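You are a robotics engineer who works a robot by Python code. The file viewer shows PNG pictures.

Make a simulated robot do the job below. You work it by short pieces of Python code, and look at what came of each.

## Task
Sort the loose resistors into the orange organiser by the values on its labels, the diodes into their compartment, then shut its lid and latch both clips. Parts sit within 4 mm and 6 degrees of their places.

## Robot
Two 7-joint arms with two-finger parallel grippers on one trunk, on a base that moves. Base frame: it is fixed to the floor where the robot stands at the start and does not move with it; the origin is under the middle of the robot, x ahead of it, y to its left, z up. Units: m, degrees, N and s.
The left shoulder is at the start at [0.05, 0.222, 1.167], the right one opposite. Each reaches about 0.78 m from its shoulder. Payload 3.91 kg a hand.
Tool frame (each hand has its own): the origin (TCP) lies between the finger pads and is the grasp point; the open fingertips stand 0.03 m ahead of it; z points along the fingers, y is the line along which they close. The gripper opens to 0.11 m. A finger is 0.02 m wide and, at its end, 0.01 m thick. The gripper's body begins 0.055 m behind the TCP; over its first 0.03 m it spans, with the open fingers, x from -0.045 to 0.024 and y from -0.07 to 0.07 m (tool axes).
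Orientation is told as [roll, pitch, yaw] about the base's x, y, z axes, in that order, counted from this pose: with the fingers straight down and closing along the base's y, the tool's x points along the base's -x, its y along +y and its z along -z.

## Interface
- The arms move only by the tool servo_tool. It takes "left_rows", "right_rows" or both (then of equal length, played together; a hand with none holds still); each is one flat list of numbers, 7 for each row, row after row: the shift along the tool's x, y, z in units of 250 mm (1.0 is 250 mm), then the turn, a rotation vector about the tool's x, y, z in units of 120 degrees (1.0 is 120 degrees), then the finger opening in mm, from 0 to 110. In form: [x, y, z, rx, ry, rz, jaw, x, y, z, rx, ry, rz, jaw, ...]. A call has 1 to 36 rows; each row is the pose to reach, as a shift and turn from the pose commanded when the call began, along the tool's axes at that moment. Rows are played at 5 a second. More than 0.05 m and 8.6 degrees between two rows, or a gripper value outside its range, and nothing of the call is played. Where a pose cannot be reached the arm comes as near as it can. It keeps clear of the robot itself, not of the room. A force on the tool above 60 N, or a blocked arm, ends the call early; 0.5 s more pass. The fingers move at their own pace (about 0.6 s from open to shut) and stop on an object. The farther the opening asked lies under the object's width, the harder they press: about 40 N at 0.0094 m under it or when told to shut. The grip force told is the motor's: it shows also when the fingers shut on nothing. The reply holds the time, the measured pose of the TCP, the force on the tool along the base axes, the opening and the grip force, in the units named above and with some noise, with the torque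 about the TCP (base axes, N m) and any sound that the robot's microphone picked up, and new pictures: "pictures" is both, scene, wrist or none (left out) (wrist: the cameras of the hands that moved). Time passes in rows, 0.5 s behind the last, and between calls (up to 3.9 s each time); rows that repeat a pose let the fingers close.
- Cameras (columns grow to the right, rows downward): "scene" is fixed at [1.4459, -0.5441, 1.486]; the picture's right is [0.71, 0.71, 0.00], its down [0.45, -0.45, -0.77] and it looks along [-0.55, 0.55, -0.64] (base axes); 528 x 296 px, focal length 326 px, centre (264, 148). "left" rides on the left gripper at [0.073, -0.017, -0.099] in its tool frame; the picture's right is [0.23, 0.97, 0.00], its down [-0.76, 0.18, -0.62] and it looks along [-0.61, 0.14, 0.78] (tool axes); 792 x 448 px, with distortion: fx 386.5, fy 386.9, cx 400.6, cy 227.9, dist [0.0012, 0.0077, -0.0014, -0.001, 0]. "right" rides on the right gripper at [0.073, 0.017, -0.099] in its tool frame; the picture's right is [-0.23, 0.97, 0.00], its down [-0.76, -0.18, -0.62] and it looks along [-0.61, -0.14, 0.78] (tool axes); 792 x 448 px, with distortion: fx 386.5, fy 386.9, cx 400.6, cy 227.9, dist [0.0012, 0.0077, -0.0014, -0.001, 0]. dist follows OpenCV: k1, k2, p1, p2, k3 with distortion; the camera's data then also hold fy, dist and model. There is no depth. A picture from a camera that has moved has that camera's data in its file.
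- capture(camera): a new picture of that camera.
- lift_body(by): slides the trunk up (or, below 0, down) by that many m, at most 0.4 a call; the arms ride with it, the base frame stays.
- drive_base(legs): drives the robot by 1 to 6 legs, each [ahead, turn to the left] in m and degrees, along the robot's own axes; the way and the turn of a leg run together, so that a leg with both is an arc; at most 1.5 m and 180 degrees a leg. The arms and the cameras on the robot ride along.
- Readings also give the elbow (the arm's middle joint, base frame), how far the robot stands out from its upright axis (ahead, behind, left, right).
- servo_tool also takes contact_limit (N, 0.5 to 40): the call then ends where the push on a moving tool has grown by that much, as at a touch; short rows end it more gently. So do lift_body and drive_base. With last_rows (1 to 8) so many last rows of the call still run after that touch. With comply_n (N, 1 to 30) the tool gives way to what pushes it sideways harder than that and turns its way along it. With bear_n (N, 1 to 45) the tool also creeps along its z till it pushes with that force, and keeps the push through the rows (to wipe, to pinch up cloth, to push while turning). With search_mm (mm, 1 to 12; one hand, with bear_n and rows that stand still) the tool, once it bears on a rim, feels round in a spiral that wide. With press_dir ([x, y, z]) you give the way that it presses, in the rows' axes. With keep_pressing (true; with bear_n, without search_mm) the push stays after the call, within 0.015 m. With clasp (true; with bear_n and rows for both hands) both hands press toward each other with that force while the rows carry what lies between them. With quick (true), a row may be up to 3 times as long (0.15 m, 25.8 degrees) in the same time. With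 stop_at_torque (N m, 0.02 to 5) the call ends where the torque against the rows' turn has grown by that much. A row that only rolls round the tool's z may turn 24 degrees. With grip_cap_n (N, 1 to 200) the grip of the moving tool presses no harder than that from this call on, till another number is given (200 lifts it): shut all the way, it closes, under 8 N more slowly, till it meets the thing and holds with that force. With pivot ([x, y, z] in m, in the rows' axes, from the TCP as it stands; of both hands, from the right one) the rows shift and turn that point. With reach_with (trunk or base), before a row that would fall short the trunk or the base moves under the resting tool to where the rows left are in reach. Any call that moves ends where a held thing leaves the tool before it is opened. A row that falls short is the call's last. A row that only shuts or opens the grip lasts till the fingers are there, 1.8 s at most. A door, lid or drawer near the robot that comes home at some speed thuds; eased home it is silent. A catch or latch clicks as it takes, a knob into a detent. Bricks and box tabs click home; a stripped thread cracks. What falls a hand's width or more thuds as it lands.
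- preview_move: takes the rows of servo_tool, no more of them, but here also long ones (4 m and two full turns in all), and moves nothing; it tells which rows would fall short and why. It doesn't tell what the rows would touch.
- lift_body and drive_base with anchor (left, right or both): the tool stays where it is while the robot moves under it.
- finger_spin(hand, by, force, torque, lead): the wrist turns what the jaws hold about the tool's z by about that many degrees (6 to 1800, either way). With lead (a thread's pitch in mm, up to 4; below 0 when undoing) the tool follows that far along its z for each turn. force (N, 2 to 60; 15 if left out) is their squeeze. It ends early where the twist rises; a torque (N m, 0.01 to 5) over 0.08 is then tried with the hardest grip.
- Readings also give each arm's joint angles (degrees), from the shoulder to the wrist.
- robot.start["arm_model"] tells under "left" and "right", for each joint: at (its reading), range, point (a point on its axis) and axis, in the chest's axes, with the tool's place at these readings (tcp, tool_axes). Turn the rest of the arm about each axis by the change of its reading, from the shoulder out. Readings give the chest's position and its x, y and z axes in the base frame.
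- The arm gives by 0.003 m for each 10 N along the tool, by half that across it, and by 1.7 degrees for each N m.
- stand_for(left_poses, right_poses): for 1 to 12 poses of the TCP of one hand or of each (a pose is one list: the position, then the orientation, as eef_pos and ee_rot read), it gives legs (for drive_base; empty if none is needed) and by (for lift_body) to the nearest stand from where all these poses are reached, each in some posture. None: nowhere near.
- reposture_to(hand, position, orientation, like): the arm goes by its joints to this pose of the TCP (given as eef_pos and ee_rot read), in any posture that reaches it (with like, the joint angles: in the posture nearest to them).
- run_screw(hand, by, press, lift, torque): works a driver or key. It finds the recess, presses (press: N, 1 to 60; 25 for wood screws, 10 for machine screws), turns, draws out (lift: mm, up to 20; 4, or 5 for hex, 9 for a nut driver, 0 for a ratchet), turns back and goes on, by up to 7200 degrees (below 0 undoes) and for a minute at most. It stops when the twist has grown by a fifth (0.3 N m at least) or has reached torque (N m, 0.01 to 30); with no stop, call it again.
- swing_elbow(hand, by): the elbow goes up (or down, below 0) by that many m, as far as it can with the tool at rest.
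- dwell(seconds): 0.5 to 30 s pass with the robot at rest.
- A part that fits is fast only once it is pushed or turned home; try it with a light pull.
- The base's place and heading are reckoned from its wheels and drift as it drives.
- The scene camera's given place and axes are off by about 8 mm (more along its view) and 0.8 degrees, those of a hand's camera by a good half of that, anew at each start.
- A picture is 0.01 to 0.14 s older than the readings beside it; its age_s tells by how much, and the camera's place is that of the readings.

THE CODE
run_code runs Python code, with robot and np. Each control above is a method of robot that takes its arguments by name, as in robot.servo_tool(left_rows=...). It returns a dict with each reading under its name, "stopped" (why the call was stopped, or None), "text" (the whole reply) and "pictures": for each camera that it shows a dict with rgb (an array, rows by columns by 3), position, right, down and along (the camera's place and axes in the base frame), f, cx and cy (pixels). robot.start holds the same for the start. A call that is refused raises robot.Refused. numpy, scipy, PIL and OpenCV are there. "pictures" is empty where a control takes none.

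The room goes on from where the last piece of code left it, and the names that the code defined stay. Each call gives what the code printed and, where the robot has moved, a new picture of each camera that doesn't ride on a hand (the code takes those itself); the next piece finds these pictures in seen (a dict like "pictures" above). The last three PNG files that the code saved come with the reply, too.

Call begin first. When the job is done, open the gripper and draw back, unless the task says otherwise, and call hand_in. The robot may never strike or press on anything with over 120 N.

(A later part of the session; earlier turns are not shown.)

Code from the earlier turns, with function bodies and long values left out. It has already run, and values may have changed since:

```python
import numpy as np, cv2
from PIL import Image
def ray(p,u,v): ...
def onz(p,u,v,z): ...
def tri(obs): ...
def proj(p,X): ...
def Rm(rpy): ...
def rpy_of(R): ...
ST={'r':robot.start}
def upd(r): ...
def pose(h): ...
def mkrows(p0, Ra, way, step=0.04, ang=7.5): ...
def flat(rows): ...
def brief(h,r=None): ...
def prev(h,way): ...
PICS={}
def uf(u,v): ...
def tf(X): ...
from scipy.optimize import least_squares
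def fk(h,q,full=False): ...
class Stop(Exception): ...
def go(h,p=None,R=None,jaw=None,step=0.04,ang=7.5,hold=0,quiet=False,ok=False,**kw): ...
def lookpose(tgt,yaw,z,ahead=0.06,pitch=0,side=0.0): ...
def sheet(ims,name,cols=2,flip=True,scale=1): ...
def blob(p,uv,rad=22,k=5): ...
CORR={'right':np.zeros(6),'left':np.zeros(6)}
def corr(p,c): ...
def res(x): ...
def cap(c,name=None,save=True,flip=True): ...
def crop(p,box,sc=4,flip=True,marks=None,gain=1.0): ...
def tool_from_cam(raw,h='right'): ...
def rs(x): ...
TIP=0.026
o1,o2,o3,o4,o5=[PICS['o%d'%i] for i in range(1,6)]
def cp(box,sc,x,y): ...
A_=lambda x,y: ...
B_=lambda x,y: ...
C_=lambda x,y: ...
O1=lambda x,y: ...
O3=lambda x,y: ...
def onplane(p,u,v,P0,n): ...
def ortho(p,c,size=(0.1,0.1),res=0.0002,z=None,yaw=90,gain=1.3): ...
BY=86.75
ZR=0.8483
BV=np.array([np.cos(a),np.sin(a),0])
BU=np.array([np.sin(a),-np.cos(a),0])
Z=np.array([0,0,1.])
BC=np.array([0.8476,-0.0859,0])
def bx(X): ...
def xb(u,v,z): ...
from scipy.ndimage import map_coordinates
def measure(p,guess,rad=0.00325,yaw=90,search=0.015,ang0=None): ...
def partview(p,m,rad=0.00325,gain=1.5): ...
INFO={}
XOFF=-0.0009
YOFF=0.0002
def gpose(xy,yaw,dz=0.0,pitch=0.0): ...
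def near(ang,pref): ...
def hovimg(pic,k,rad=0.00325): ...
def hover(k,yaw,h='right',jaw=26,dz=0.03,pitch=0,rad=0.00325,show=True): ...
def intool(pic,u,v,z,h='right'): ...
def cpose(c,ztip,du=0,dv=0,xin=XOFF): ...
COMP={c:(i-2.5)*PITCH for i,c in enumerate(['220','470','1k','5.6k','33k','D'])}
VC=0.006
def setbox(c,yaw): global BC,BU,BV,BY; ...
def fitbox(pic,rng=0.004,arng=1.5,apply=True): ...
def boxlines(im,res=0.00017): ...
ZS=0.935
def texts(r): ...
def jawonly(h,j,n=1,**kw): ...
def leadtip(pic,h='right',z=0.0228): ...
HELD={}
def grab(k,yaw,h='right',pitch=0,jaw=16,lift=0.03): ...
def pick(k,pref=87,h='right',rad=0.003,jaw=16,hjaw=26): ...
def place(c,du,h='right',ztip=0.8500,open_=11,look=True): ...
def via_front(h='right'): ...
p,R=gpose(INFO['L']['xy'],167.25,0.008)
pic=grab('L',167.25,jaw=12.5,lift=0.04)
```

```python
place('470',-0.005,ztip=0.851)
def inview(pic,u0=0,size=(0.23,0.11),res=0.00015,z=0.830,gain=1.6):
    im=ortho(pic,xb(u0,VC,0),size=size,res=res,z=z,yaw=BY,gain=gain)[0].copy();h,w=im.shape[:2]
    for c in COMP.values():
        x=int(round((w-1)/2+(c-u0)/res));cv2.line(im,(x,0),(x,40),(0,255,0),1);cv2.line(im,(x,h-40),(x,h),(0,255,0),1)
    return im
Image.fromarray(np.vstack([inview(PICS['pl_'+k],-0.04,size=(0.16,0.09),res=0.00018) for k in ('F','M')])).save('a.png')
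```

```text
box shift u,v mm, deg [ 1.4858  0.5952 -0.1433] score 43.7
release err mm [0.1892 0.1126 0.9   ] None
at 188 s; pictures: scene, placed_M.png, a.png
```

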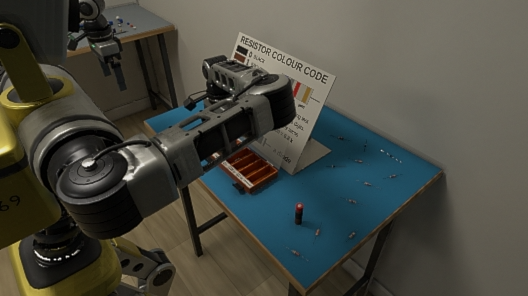

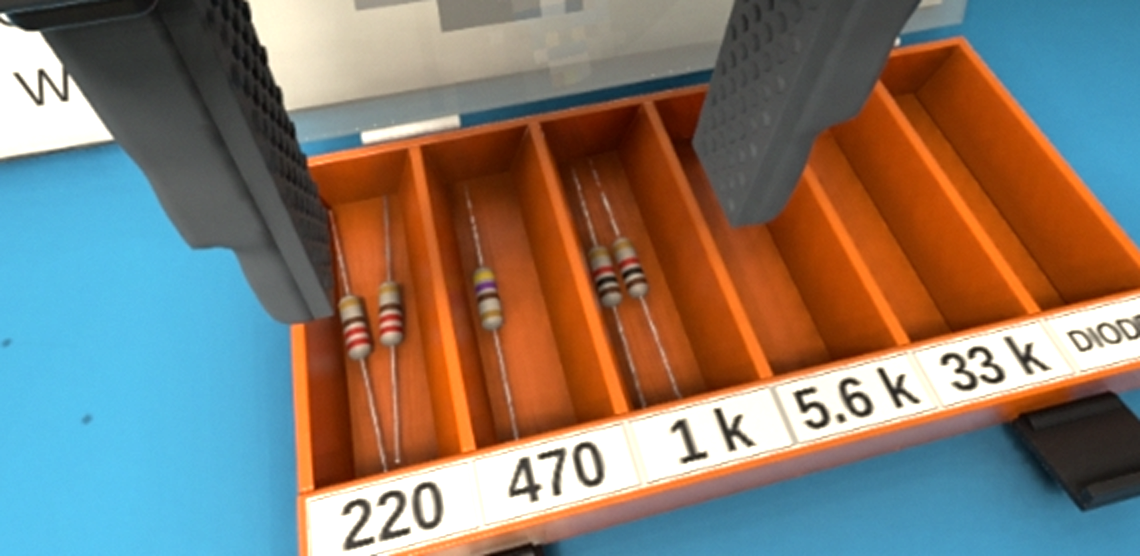

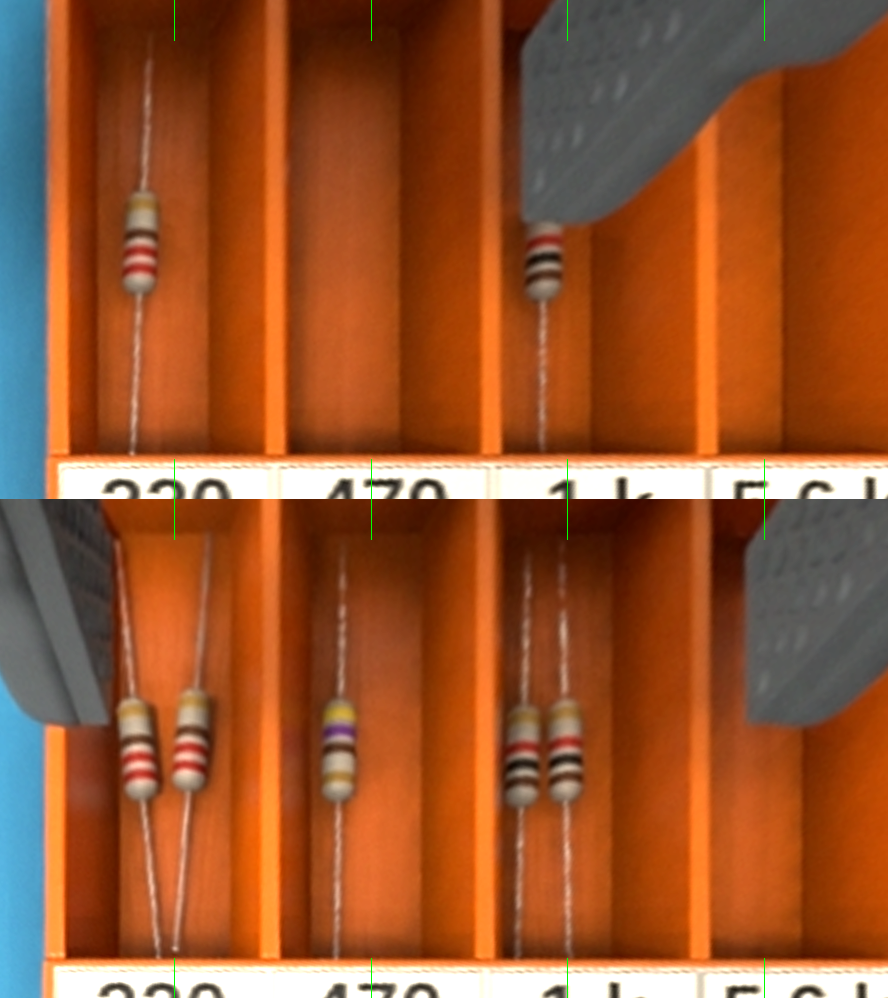

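```python
pick('H',hjaw=22)
```

```text
right pos [1.159, -0.1082, 0.8799] rot [-0.3, 0.4, 110.3] F [-0.7, 0.8, 0.5] gap 0.0217 gF 0.1 q [92.1, 58.8, -111.7, 102.8, 86.3, -70.9, 20.9] stop None
H {'xy': array([ 1.1611, -0.1084]), 'ang': np.float64(111.5), 'score': np.float32(0.29999995), 'area': np.float64(118.60000000000002), 'off': np.float64(0.0)} shift mm [ 0.7485 -0.4245]
at grasp err mm [ 1.4526  0.4702 -0.3   ] None
gap 0.0053 lead tip 0.03580000000000007 0.0006999999999999923
at 197 s; pictures: scene, pick_H.png
```

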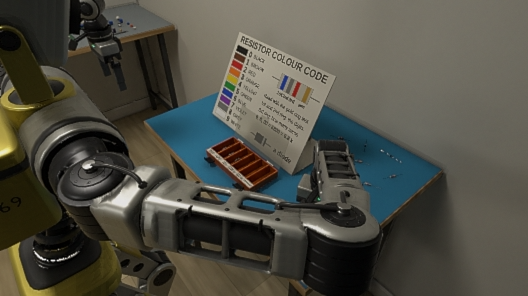

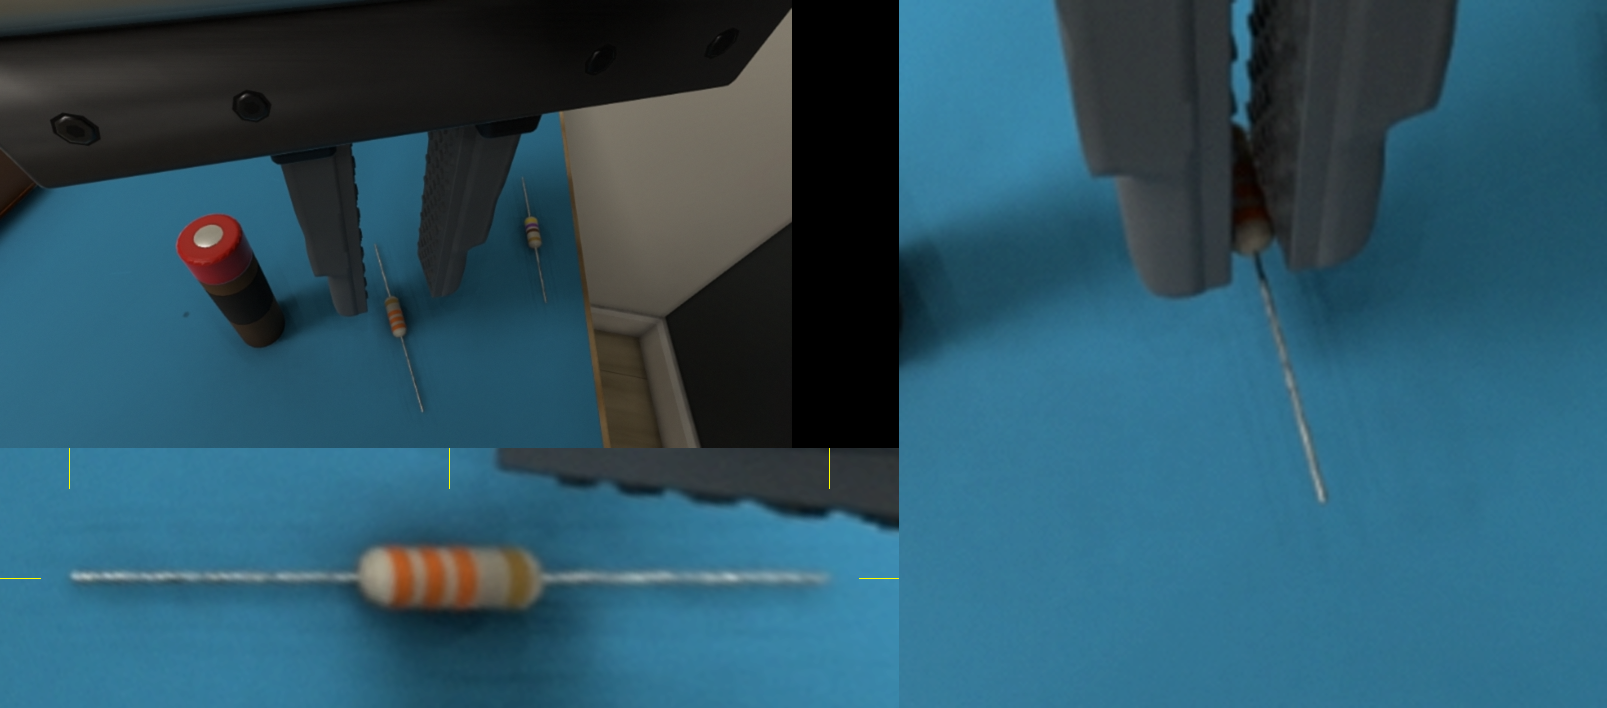

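```python
place('33k',-0.0055,ztip=0.851)
pick('G')
```

```text
box shift u,v mm, deg [-2.8     0.9999 -0.    ] score 39.7
release err mm [0.6029 1.0156 0.4   ] None
right pos [1.2231, -0.0586, 0.8808] rot [0.0, 0.1, 92.0] F [0.3, 0.3, -0.2] gap 0.0266 gF 0.1 q [91.7, 56.6, -111.0, 84.5, 92.9, -70.7, 22.1] stop None
G {'xy': array([ 1.2231, -0.0543]), 'ang': np.float64(92.25), 'score': np.float32(0.29837415), 'area': np.float64(114.12000000000002), 'off': np.float64(0.0)} shift mm [0.3018 2.9672]
at grasp err mm [ 0.6022 -0.1005 -0.8   ] None
gap 0.0052 lead tip 0.03780000000000007 0.0004999999999999918
at 216 s; pictures: scene, placed_H.png, pick_G.png
```

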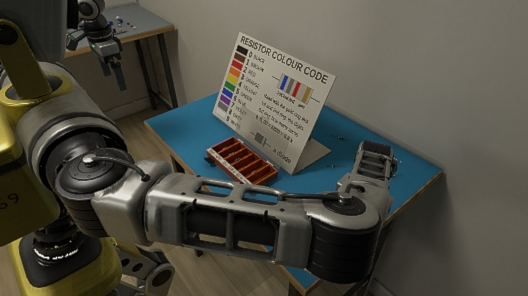

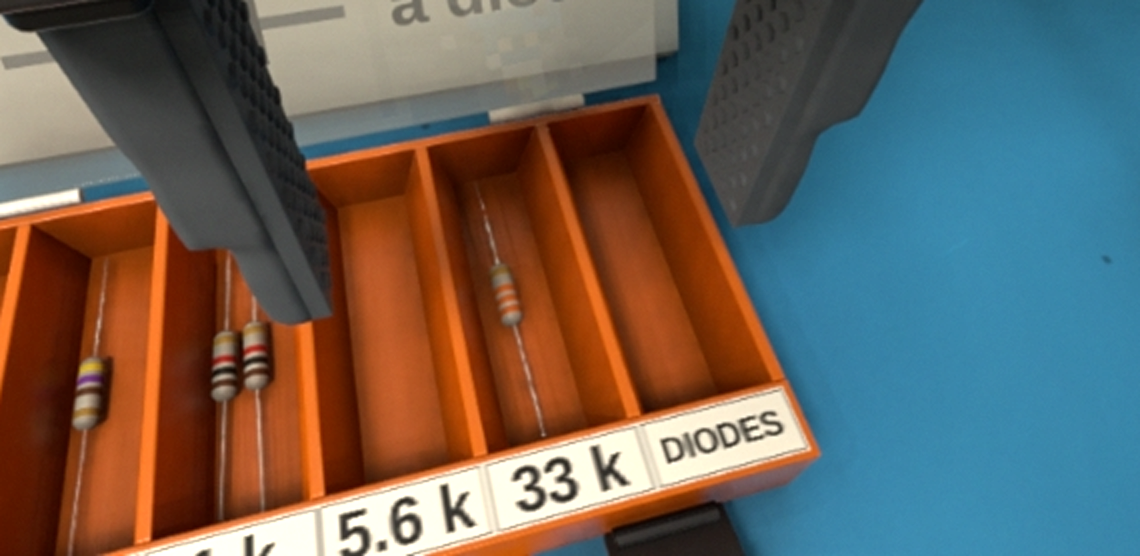

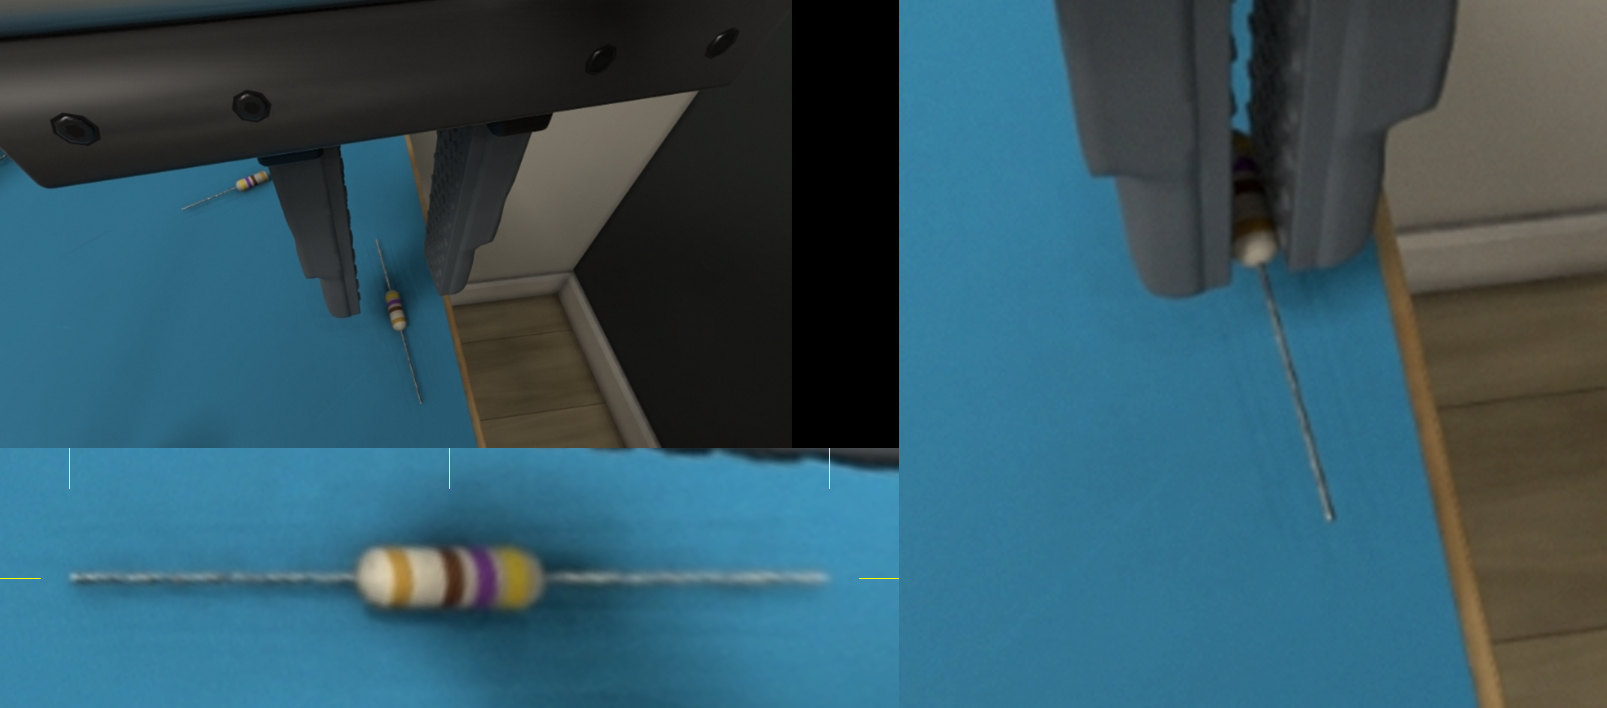

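```python
via_front();place('470',0.001,ztip=0.851)
def via_out(u=0.26):
    p,R=pose('right');go('right',xb(u,0.0,ZS),[0,0,BY],jaw=26,quiet=True)
print(prev('right',[(xb(0.26,0,ZS),Rm([0,0,BY]),26),(*gpose(INFO['A']['xy'],21,0.085),26),(*gpose(INFO['A']['xy'],21,0),26)])['text'])
via_out();pick('A')
```

```text
box shift u,v mm, deg [ 0.  -1.8  0. ] score 36.8
release err mm [-1.6613 -0.3084  0.8   ] None
every row is in reach
right pos [1.1601, 0.0311, 0.8842] rot [0.0, -0.1, 21.1] F [-0.1, -0.6, 0.9] gap 0.0263 gF 0.1 q [87.8, 35.1, -107.3, 59.3, 98.0, -73.0, 89.0] stop None
A {'xy': array([1.1617, 0.0351]), 'ang': np.float64(21.25), 'score': np.float32(0.2500211), 'area': np.float64(114.16000000000003), 'off': np.float64(-0.2)} shift mm [0.0987 1.5199]
at grasp err mm [-1.6431 -0.8148  1.    ] None
gap 0.0054 lead tip 0.035200000000000065 0.0004999999999999918
at 239 s; pictures: scene, placed_G.png, pick_A.png
```

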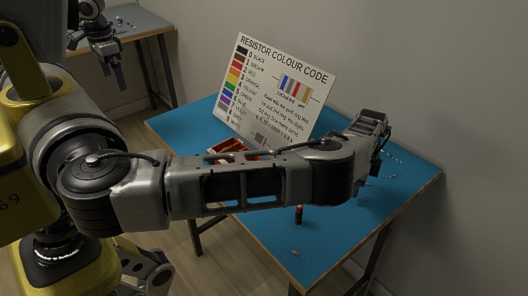

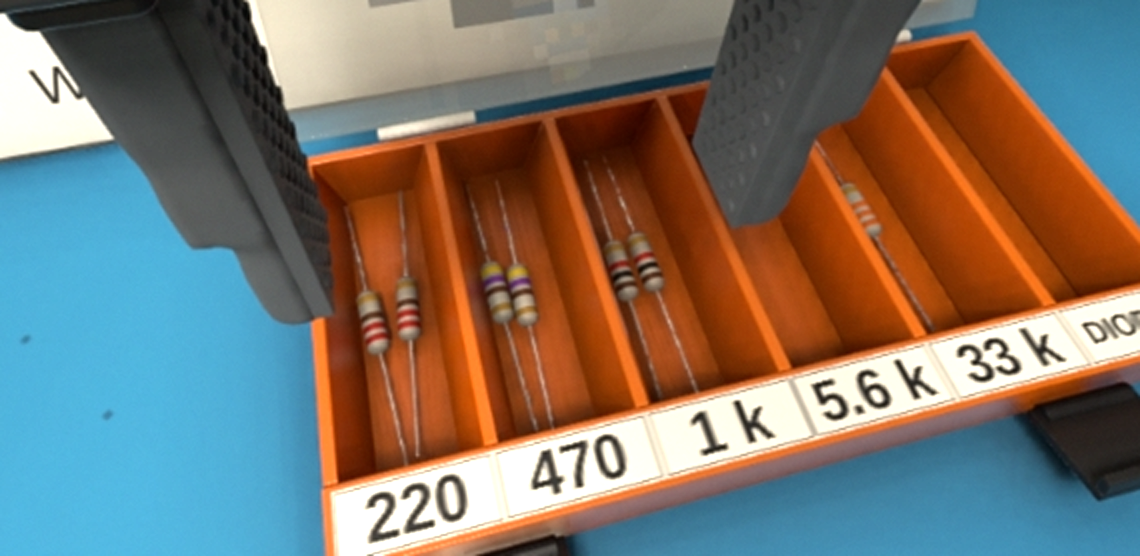

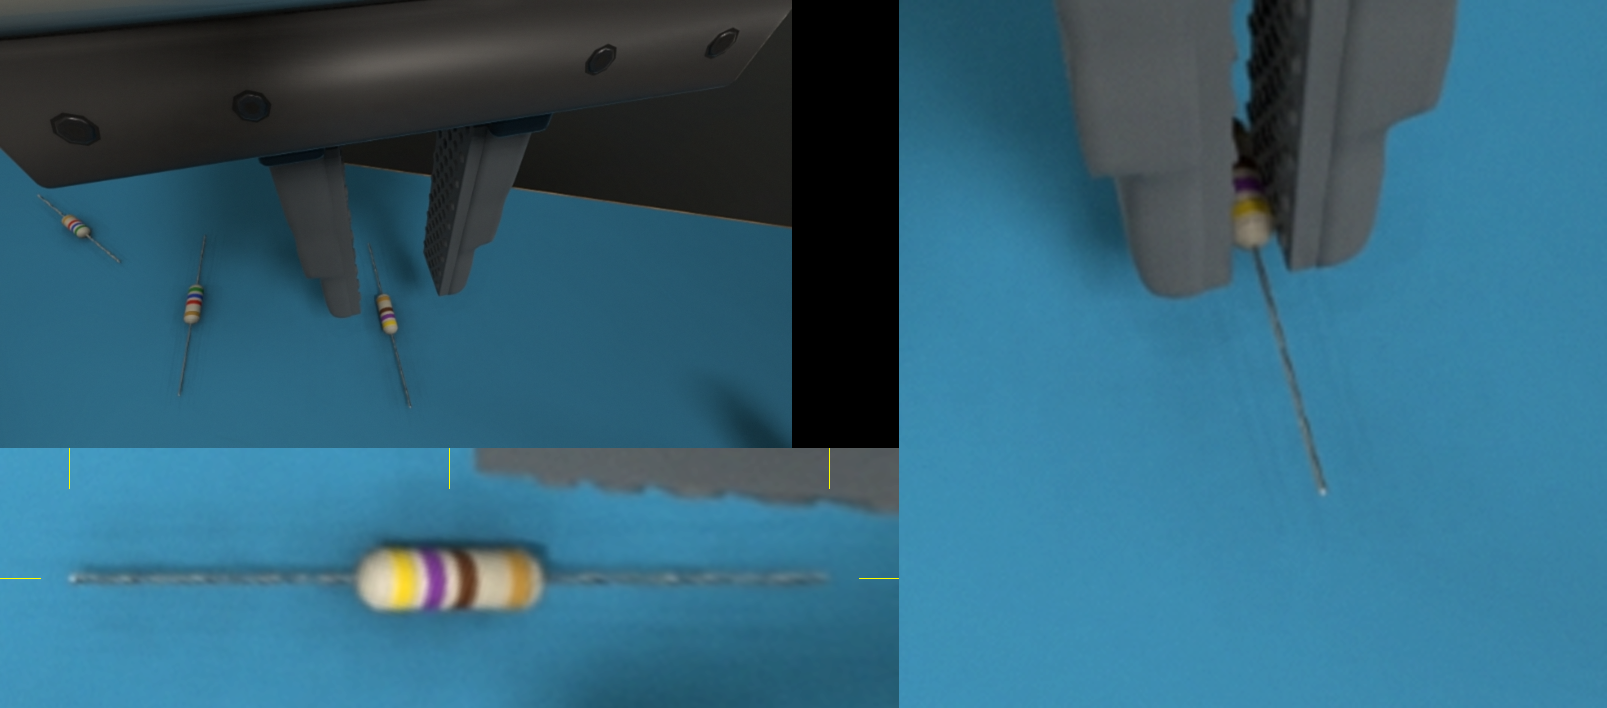

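```python
cur=(BC.copy(),BY)
setbox(np.array([0.8476,-0.0859,0]),86.75)
x,_=fitbox(o2);x,_=fitbox(o2)
BCref=(BC.copy(),BY)
LRES=0.00025
def lab_ortho(pic,c,yaw):
    a=np.radians(yaw);cc=np.array(c)[:2]+np.array([np.cos(a),np.sin(a)])*(-0.044)
    im=ortho(pic,cc,size=(0.2301,0.0301),res=LRES,z=ZR+0.0005,yaw=yaw,gain=1)[0].astype(np.float32)
    return im
ref=lab_ortho(o2,BC,BY)
Image.fromarray(np.clip(np.vstack([ref]+[lab_ortho(PICS[k],BC,BY) for k in ('o1','o3','pl3','pl_F','pl_K','pl_L','pl_M','pl_H','pl_G')])*1.5,0,255).astype(np.uint8)).resize((1380,1800)).save('a.png')
setbox(*cur);print(BCref,cur)
```

```text
box shift u,v mm, deg [0.6893 0.8562 0.2186] score 52.2
box shift u,v mm, deg [-0. -0.  0.] score 52.4
(array([ 0.8483, -0.0851,  0.    ]), np.float64(86.96861122743579)) (array([ 0.8483, -0.0868,  0.    ]), np.float64(86.82369008254334))
at 239 s; pictures: a.png
```

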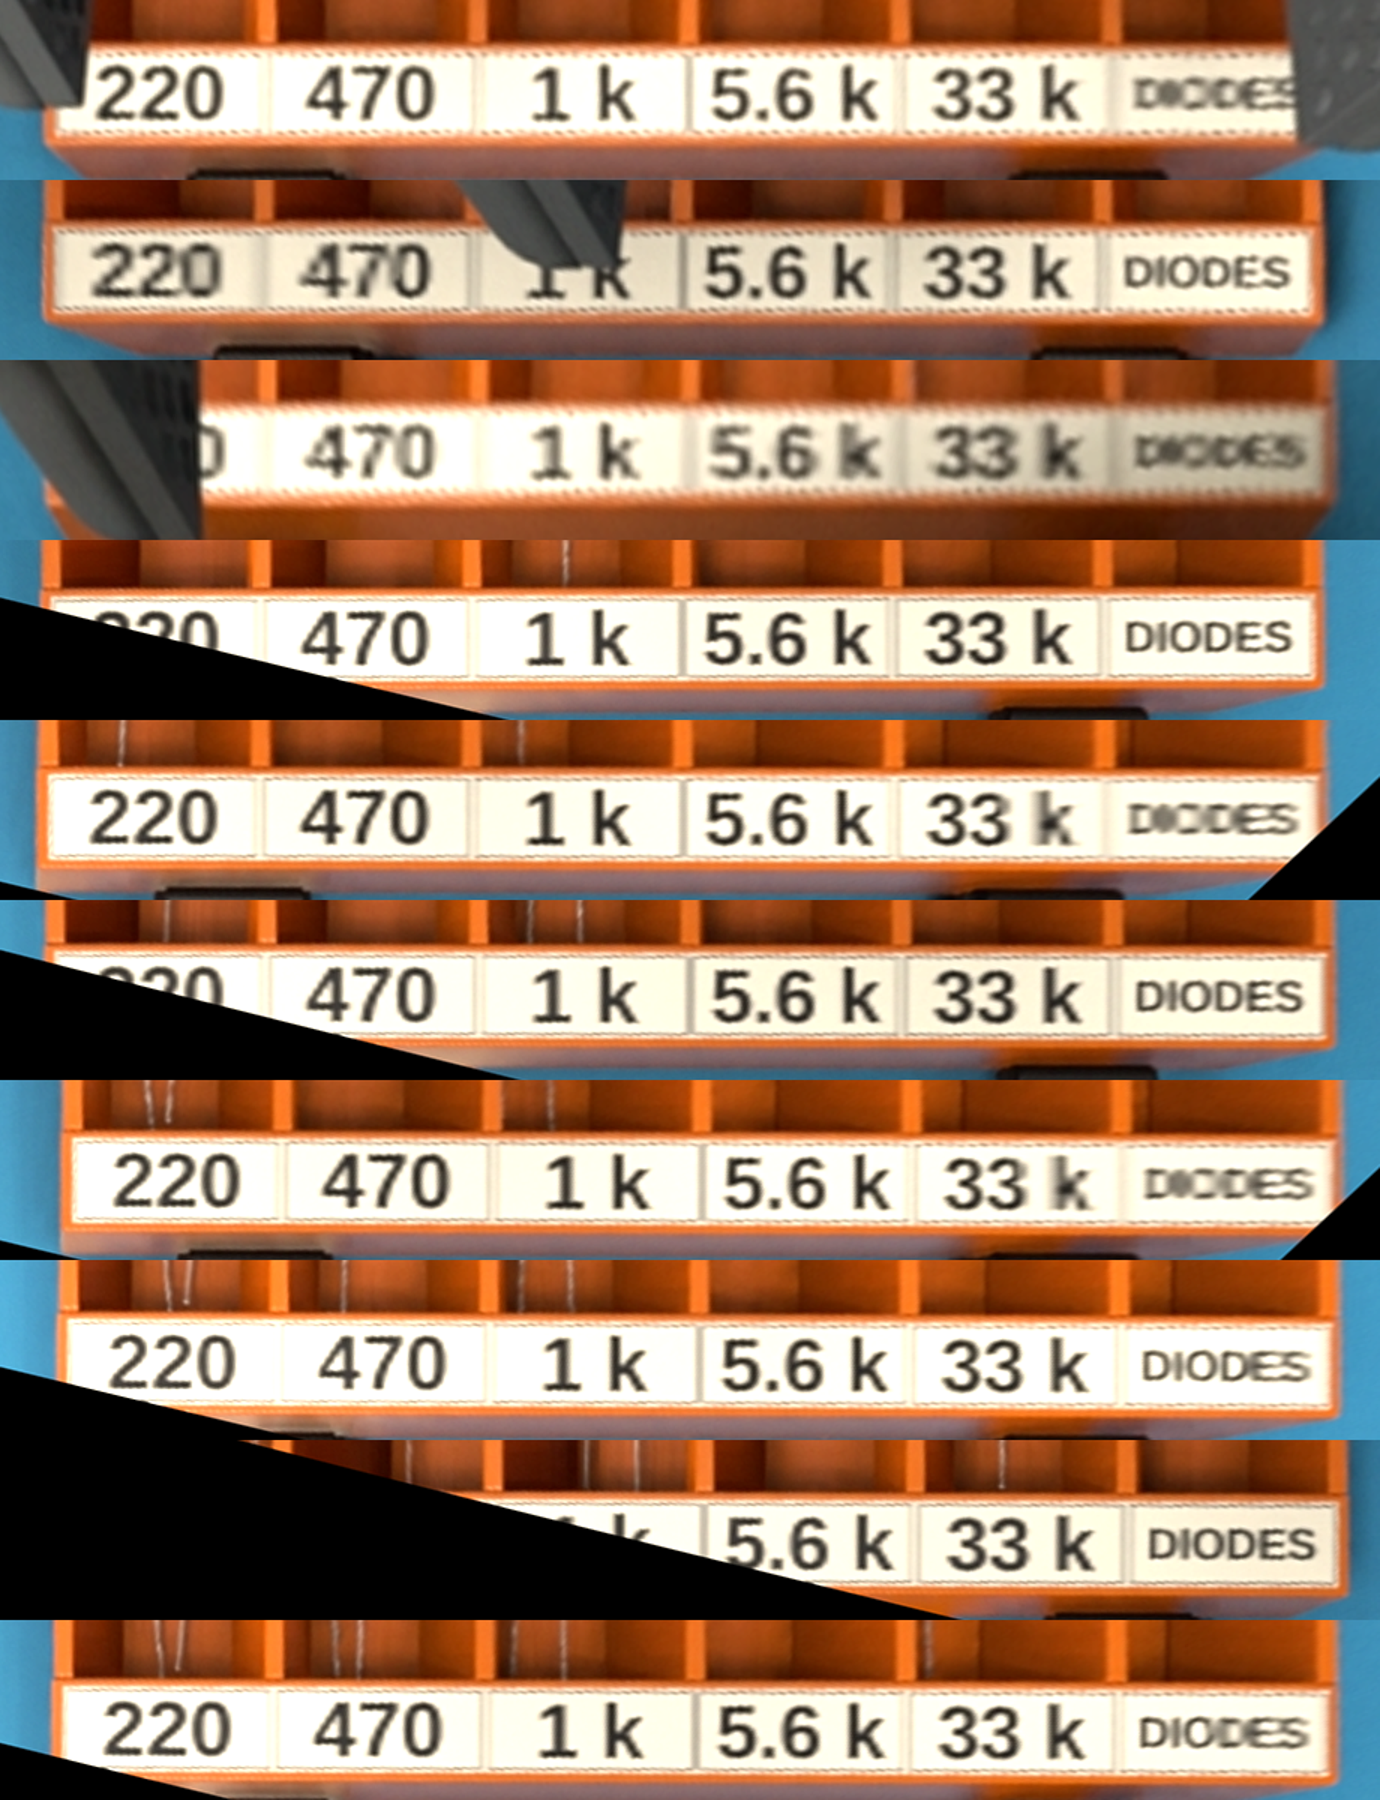

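```python
from scipy.optimize import minimize
ZR=0.8488;PITCH=0.0351;COMP={c:(i-2.5)*PITCH for i,c in enumerate(['220','470','1k','5.6k','33k','D'])}
setbox(*BCref);setbox(BC+BU*0.002-BV*0.0015,BY-0.32)
def sample(pic,X,ch=2):
    uv=proj(pic,X);im=cv2.GaussianBlur(pic['rgb'][...,ch].astype(np.float32),(0,0),0.7)
    ok=(uv[:,0]>1)&(uv[:,0]<790)&(uv[:,1]>1)&(uv[:,1]<446)
    return map_coordinates(im,[uv[:,1],uv[:,0]],order=1),ok
gu_,gv_=np.meshgrid(np.arange(-0.1055,0.1056,0.0006),np.arange(-0.0525,-0.0355,0.0006));LU,LV=gu_.ravel(),gv_.ravel()
def labpts(x):
    c,s_=np.cos(np.radians(x[2])),np.sin(np.radians(x[2]))
    U=c*LU-s_*LV+x[0]/1000;V=s_*LU+c*LV+x[1]/1000
    return BC+U[:,None]*BU+V[:,None]*BV+ZR*Z
TPL,TOK=sample(PICS['pl_M'],labpts([0,0,0]))
def fitbox(pic,rng=4,apply=True,quiet=False):
    # rectify once, then search in the rectified picture
    res=0.0003;w_,h_=0.29,0.09;cv0=-0.044
    im=ortho(pic,xb(0,cv0,0),size=(w_,h_),res=res,z=ZR,yaw=BY,gain=1)[0]
    val=cv2.erode((im.sum(2)>0).astype(np.uint8),np.ones((5,5))).astype(np.float32)
    g=cv2.GaussianBlur(im[...,2].astype(np.float32),(0,0),1.0);h,w=g.shape
    def sc(x,sub=1):
        c,s_=np.cos(np.radians(x[2])),np.sin(np.radians(x[2]))
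        U=c*LU[::sub]-s_*LV[::sub]+x[0]/1000;V=s_*LU[::sub]+c*LV[::sub]+x[1]/1000
        co=[(h-1)/2-(V-cv0)/res,(w-1)/2+U/res];ok=(map_coordinates(val,co,order=0)>0)&TOK[::sub]
        if ok.sum()<600/sub: return -1
        return np.corrcoef(map_coordinates(g,co,order=1)[ok],TPL[::sub][ok])[0,1]
    gr=np.arange(-rng,rng+.01,1.0)
    x0=np.array(max(((a,b,0) for a in gr for b in gr),key=lambda x:sc(x,5)),float)
    o=minimize(lambda x:-sc(x),x0,method='Nelder-Mead',options=dict(initial_simplex=np.vstack([x0,x0+np.diag([.6,.6,.4])]),xatol=0.02,fatol=1e-5))
    if not quiet: print('box shift u,v mm, deg',o.x,'ncc',round(-o.fun,2))
    if apply: setbox(BC+BU*o.x[0]/1000+BV*o.x[1]/1000,BY+o.x[2])
    return o.x,-o.fun
for k in ('pl_F','pl_K','pl_L','pl_M','pl_H','pl_G','pl'): print(k,end=' ');fitbox(PICS[k],apply=False)
def place(c,du,h='right',ztip=0.851,open_=11):
    xin=HELD[h]['xin'];k=HELD[h]['k']
    if abs(xin-XOFF)>0.003: raise Stop('held off centre')
    p,R=pose(h)
    if p[2]<ZS-0.005: go(h,[p[0],p[1],ZS],R,quiet=True)
    p,R=cpose(c,ZS-TIP,du,dv=-0.01,xin=xin);go(h,p,R,quiet=True)
    p,R=cpose(c,0.860,du,dv=-0.008,xin=xin);go(h,p,R,step=0.015,hold=4,quiet=True)
    pic=cap(h,'pl',save=False);x,sc=fitbox(pic,apply=False)
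    if sc<0.7 or np.abs(x[:2]).max()>4: raise Stop('box fit')
    # correct at this compartment, with half of the turn
    setbox(BC+BU*x[0]/1000+BV*(x[1]/1000+COMP[c]*np.radians(x[2])*0.5),BY+x[2]*0.5)
    p,R=cpose(c,0.856,du,xin=xin);r=go(h,p,R,step=0.004,hold=2,quiet=True)
    p,R=cpose(c,ztip,du,xin=xin);r=go(h,p,R,step=0.003,hold=2,contact_limit=3,ok=True,quiet=True)
    for i in range(2):
        e=pose(h)[0]-p
        if np.linalg.norm(e[:2])>0.001 and not r['stopped']: r=go(h,p,R,step=0.003,hold=2,contact_limit=3,ok=True,quiet=True)
    e=pose(h)[0]-p
    print('release err mm u,v,z',np.array([e@BU,e@BV,e[2]])*1000,r['stopped'])
    jawonly(h,open_,3)
    p,R=cpose(c,0.90,du,dv=-0.0);go(h,p,R,step=0.012,quiet=True)
    p,R=cpose(c,0.905,0,dv=-0.015);go(h,p,R,jaw=70,hold=3,quiet=True)
    pic=cap(h,'pl_'+k,save=False)
    Image.fromarray(crop(pic,(130,170,700,448),2,gain=1.5)).save('placed_%s.png'%k)
via_front();place('470',0.006)
```

```text
pl_F box shift u,v mm, deg [-2.873   1.0086  0.1075] ncc 0.98
pl_K box shift u,v mm, deg [-1.6802  1.4463  0.1082] ncc 0.98
pl_L box shift u,v mm, deg [0.5169 0.3182 0.038 ] ncc 0.99
pl_M box shift u,v mm, deg [-0.0118  0.0073  0.0033] ncc 1.0
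pl_H box shift u,v mm, deg [ 0.9126  0.3443 -0.0273] ncc 0.98
pl_G box shift u,v mm, deg [-0.6547 -1.1233  0.0057] ncc 1.0
pl box shift u,v mm, deg [-2.0036  0.2821  0.1002] ncc 0.99
box shift u,v mm, deg [-0.0479  1.2823  0.0828] ncc 0.99
release err mm u,v,z [ 0.7972  0.2128 -0.8   ] None
at 252 s; pictures: scene, placed_A.png
```

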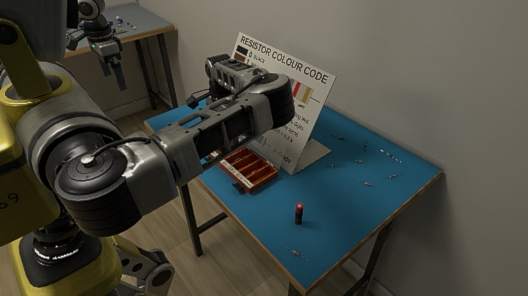

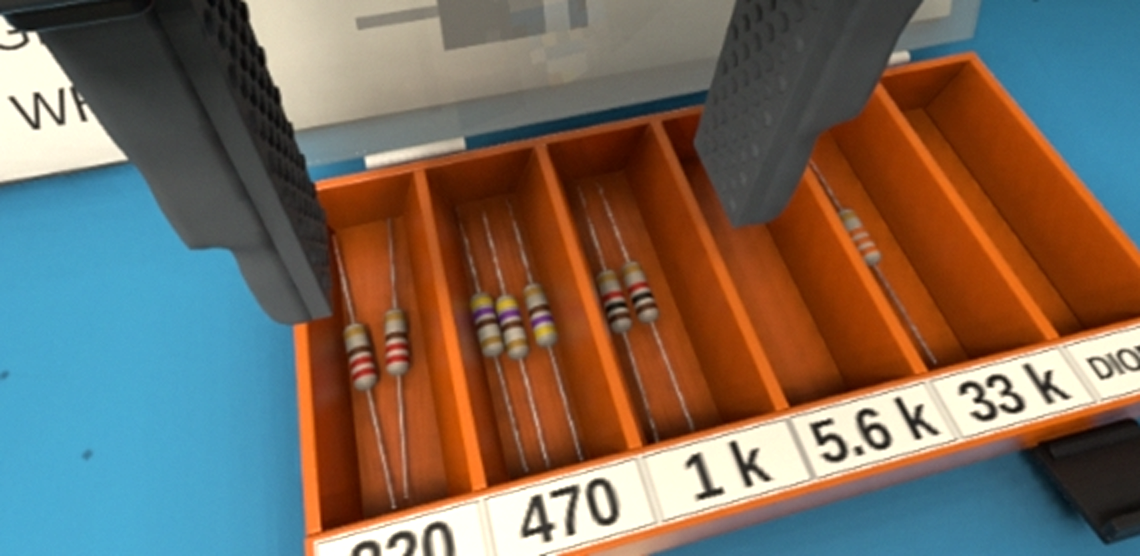

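```python
go('right',xb(0.15,-0.08,ZS),[0,0,BY],jaw=26,quiet=True)
pick('I')
```

```text
right pos [1.1623, -0.1898, 0.8798] rot [0.0, -0.1, 10.9] F [-0.2, -0.5, 0.1] gap 0.0258 gF 0.0 q [89.5, 71.6, -112.5, 120.7, 77.7, -70.7, 127.3] stop None
I {'xy': array([ 1.1632, -0.1872]), 'ang': np.float64(10.5), 'score': np.float32(0.23864628), 'area': np.float64(115.84000000000002), 'off': np.float64(-0.2)} shift mm [0.6795 0.9773]
at grasp err mm [ 0.7117  0.1103 -1.6   ] None
gap 0.0053 lead tip 0.03800000000000007 0.0004999999999999918
at 264 s; pictures: scene, pick_I.png
```

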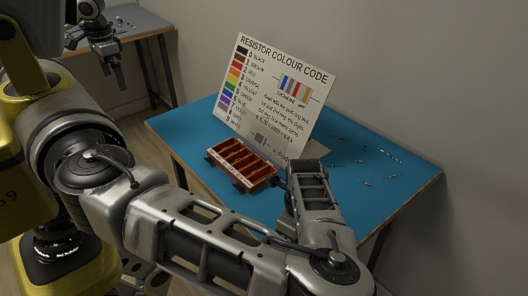

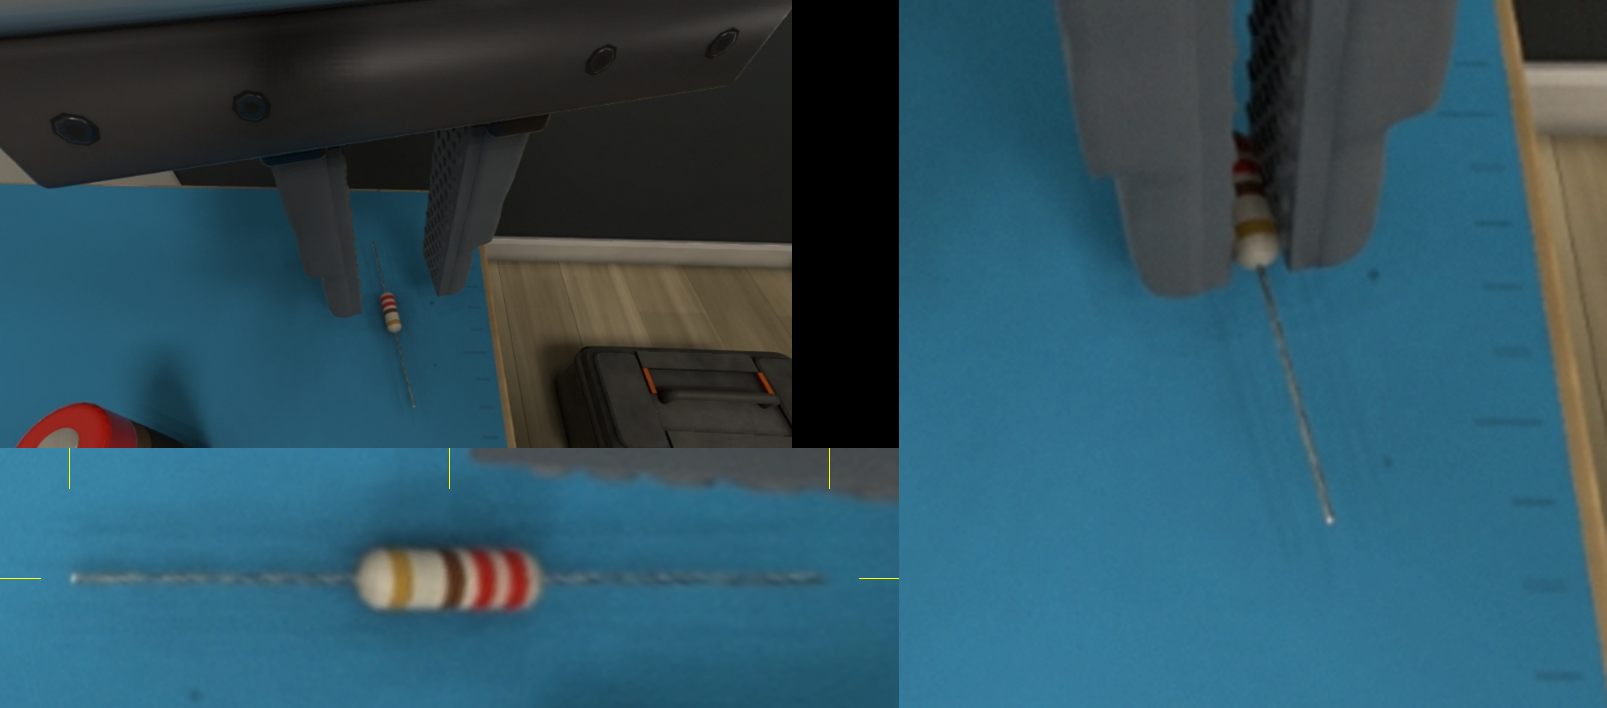

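```python
place('220',0.0078)
print(prev('right',[(xb(0.26,0,ZS),Rm([0,0,BY]),26),(*gpose(INFO['B']['xy'],17.5,0.085),26),(*gpose(INFO['B']['xy'],17.5,0),26)])['text'])
for k in 'CDE': 
    print(k,robot.stand_for(right_poses=[[*INFO[k]['xy'],0.851,0,0,float(INFO[k]['ang'])]])['text'])
for k in 'NO':
    for h in('left','right'): print(k,h,robot.stand_for(**{h+'_poses':[[*INFO[k]['xy'],0.851,0,0,float(INFO[k]['ang'])]]})['text'])
```

```text
box shift u,v mm, deg [ 1.4891 -1.3348 -0.1119] ncc 0.95
release err mm u,v,z [ 0.4063 -0.6732 -1.1   ] None
right hand would fall short: row 6, 7 (row 6: the arm is stretched; short by 0.019 m and 6.0 degrees; no clear posture reaches the last pose from here; it does with the base 0.1 m ahead and 0.0 to the left; it does with the tool turned by [29.0, 9.0, 0.0] degrees about the base axes; with reach_with the robot looks for a place from which the rows are in reach)
C legs: [[0.15, 0.0], [0.0, 15.0]]
by: -0.1
D legs: [[0.15, 0.0], [0.0, 15.0]]
by: -0.1
E legs: [[0.075, 0.0], [0.0, 60.0]]
by: -0.1
N left legs: [[0.075, 0.0], [0.0, -60.0]]
by: -0.1
N right legs: [[0.0, 45.0], [0.1061, 0.0], [0.0, 15.0]]
by: -0.1
O left legs: [[0.075, 0.0], [0.0, -60.0]]
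by: 0.0
O right legs: [[0.0, 45.0], [0.1061, 0.0], [0.0, 15.0]]
by: -0.1
at 274 s; pictures: scene, placed_I.png
```

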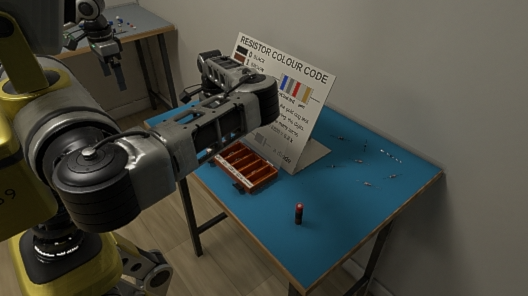

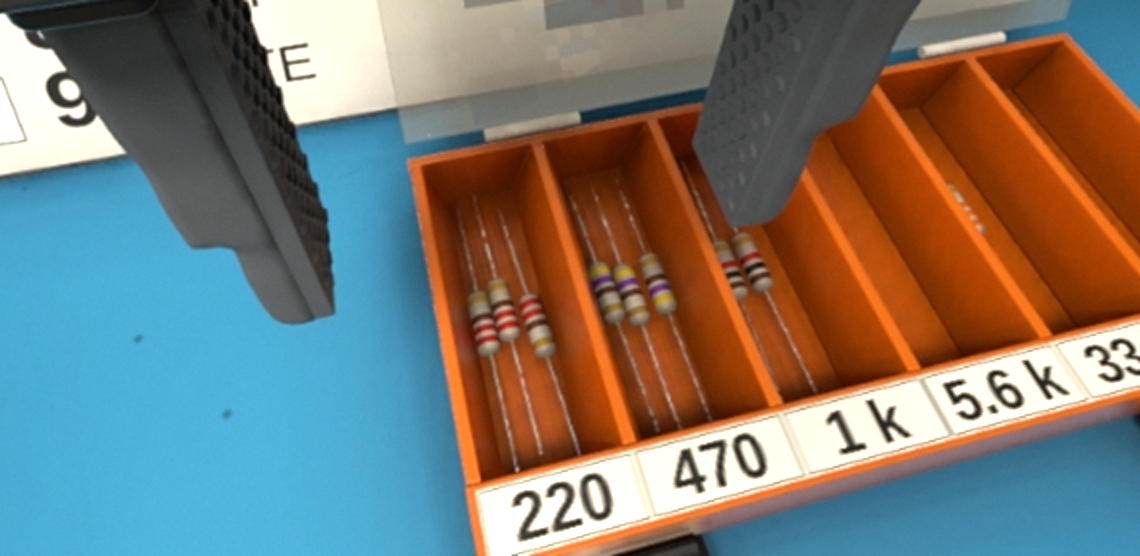

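```python
go('right',[1.0,-0.2,1.05],[0,0,87],jaw=26,quiet=True)
go('left',[0.56,-0.2,1.0],[0,0,87],jaw=110,hold=3)
LF={}
for j in (110,60,20):
    jawonly('left',j,3);LF[j]=cap('left','lf%d'%j,save=False);LF[j]['gap']=ST['r']['left_finger_gap'];print(LF[j]['gap'])
ims=[];LB={}
for j,p in LF.items():
    T,R=tool_from_cam(p['raw'],'left');row=[]
    for sg in (1,-1):
        mk=[T+R@np.array([x,sg*(p['gap']/2+0.00096),0.026]) for x in(-0.0095,0.0095)]
        c=np.array([791,447])-proj(p,np.mean(mk,0))[0];u0,v0=int(c[0]-45),int(c[1]-45);LB[j,sg]=(u0,v0)
        row.append(crop(p,(u0,v0,u0+90,v0+90),6,marks=mk,gain=1.8))
    ims.append(np.vstack(row))
Image.fromarray(np.hstack(ims)).save('a.png');print(LB)
```

```text
left pos [0.5617, -0.1999, 1.0003] rot [0.0, -0.1, 86.9] F [-0.7, 0.0, 0.5] gap 0.11 gF 0.1 q [118.0, 80.9, -118.6, 134.6, 92.4, -86.4, 52.4] stop None
0.11
0.0602
0.0202
{(110, 1): (207, 198), (110, -1): (500, 257), (60, 1): (266, 210), (60, -1): (429, 242), (20, 1): (316, 220), (20, -1): (374, 231)}
at 281 s; pictures: scene, a.png
```

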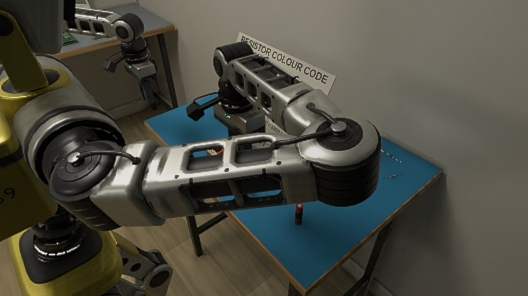

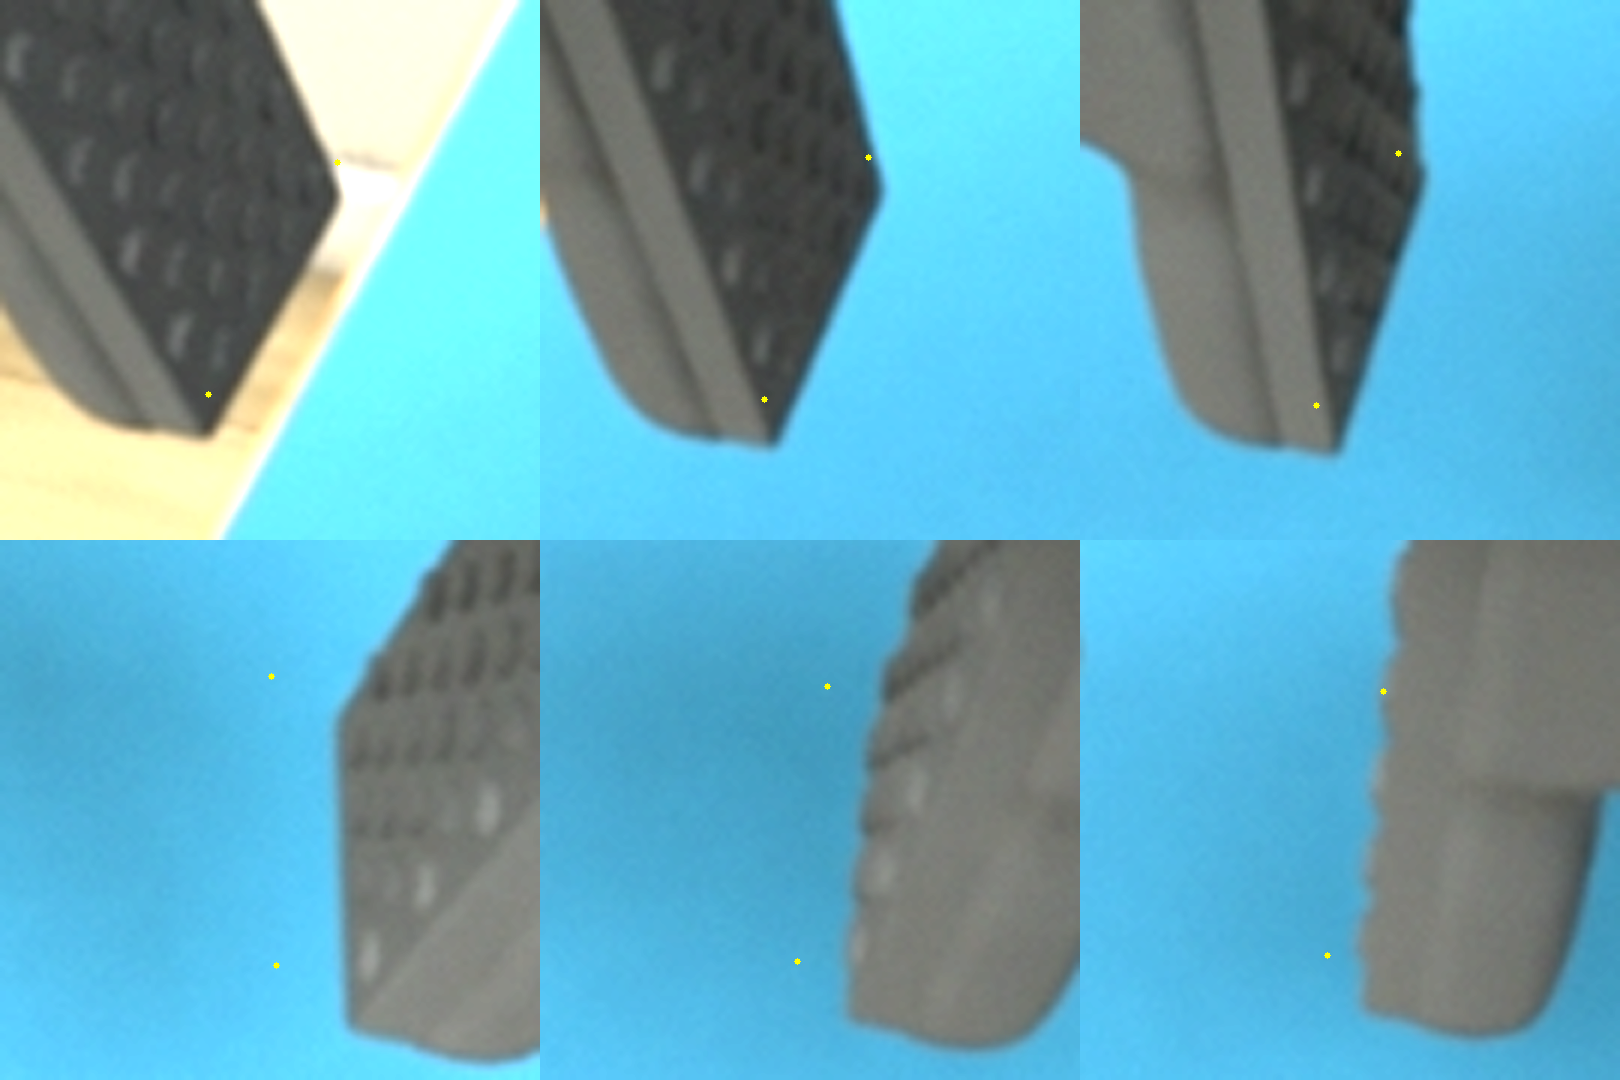

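```python
xn,xf=0.00864,-0.01043
LO=[(110,1,xf,342,198),(110,1,xn,212,440),(60,1,xf,345,190),(60,1,xn,237,449),(20,1,xf,346,183),(20,1,xn,259,456),(110,-1,xf,337,182),(110,-1,xn,348,486),(60,-1,xn,306,479),(20,-1,xn,284,471)]
def rl(c):
    e=[]
    for j,sg,x,u,v in LO:
        p=LF[j];T,R=tool_from_cam(p['raw'],'left')
        e+=list((proj(corr(p['raw'],c),T+R@[x,YOFF+sg*(p['gap']/2+0.00096),0.026])[0]-cp(LB[j,sg],6,u,v))/0.4)
    return np.concatenate([e,c[:3]/0.004,c[3:]/0.007])
f=least_squares(rl,np.zeros(6),x_scale=0.001);print(f.x[:3]*1000,np.degrees(f.x[3:]),f.fun[:20]*0.4)
CORR['left']=f.x.copy()
go('right',[1.13,-0.2,1.05],[0,0,87],quiet=True)
go('left',[0.80,-0.16,0.98],[0,0,80],jaw=110,hold=4);la=cap('left','la');fitbox(la,rng=8,apply=False)
go('left',[0.80,-0.115,0.92],[0,0,80],jaw=110,hold=4);lb=cap('left','lb');fitbox(lb,rng=8,apply=False)
```

```text
[0.741  3.2572 5.3547] [0.2105 0.4042 0.2094] [-0.1853  0.4047  0.248   0.1729  0.0861 -0.3257 -0.1663  0.2467  0.4839 -1.0918 -0.1147  0.0586  0.0993  0.2855  0.0953 -0.2758 -0.4009  0.1326 -0.095
  0.3578]
left pos [0.8015, -0.1583, 0.9801] rot [-0.2, 0.5, 79.9] F [-0.5, -0.1, 0.5] gap 0.1097 gF 0.1 q [105.6, 25.9, -110.1, 115.3, 98.0, -72.2, 78.6] stop None
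box shift u,v mm, deg [ 0.9035 -0.5584  0.1787] ncc 0.87
left pos [0.7991, -0.1177, 0.9195] rot [0.3, -0.4, 79.9] F [-0.6, 0.6, 0.1] gap 0.1097 gF 0.0 q [97.8, 23.7, -114.0, 105.0, 91.3, -68.3, 72.6] stop None
box shift u,v mm, deg [ 0.3038 -0.1012  0.2435] ncc 0.95
at 286 s; pictures: scene, la.png, lb.png
```

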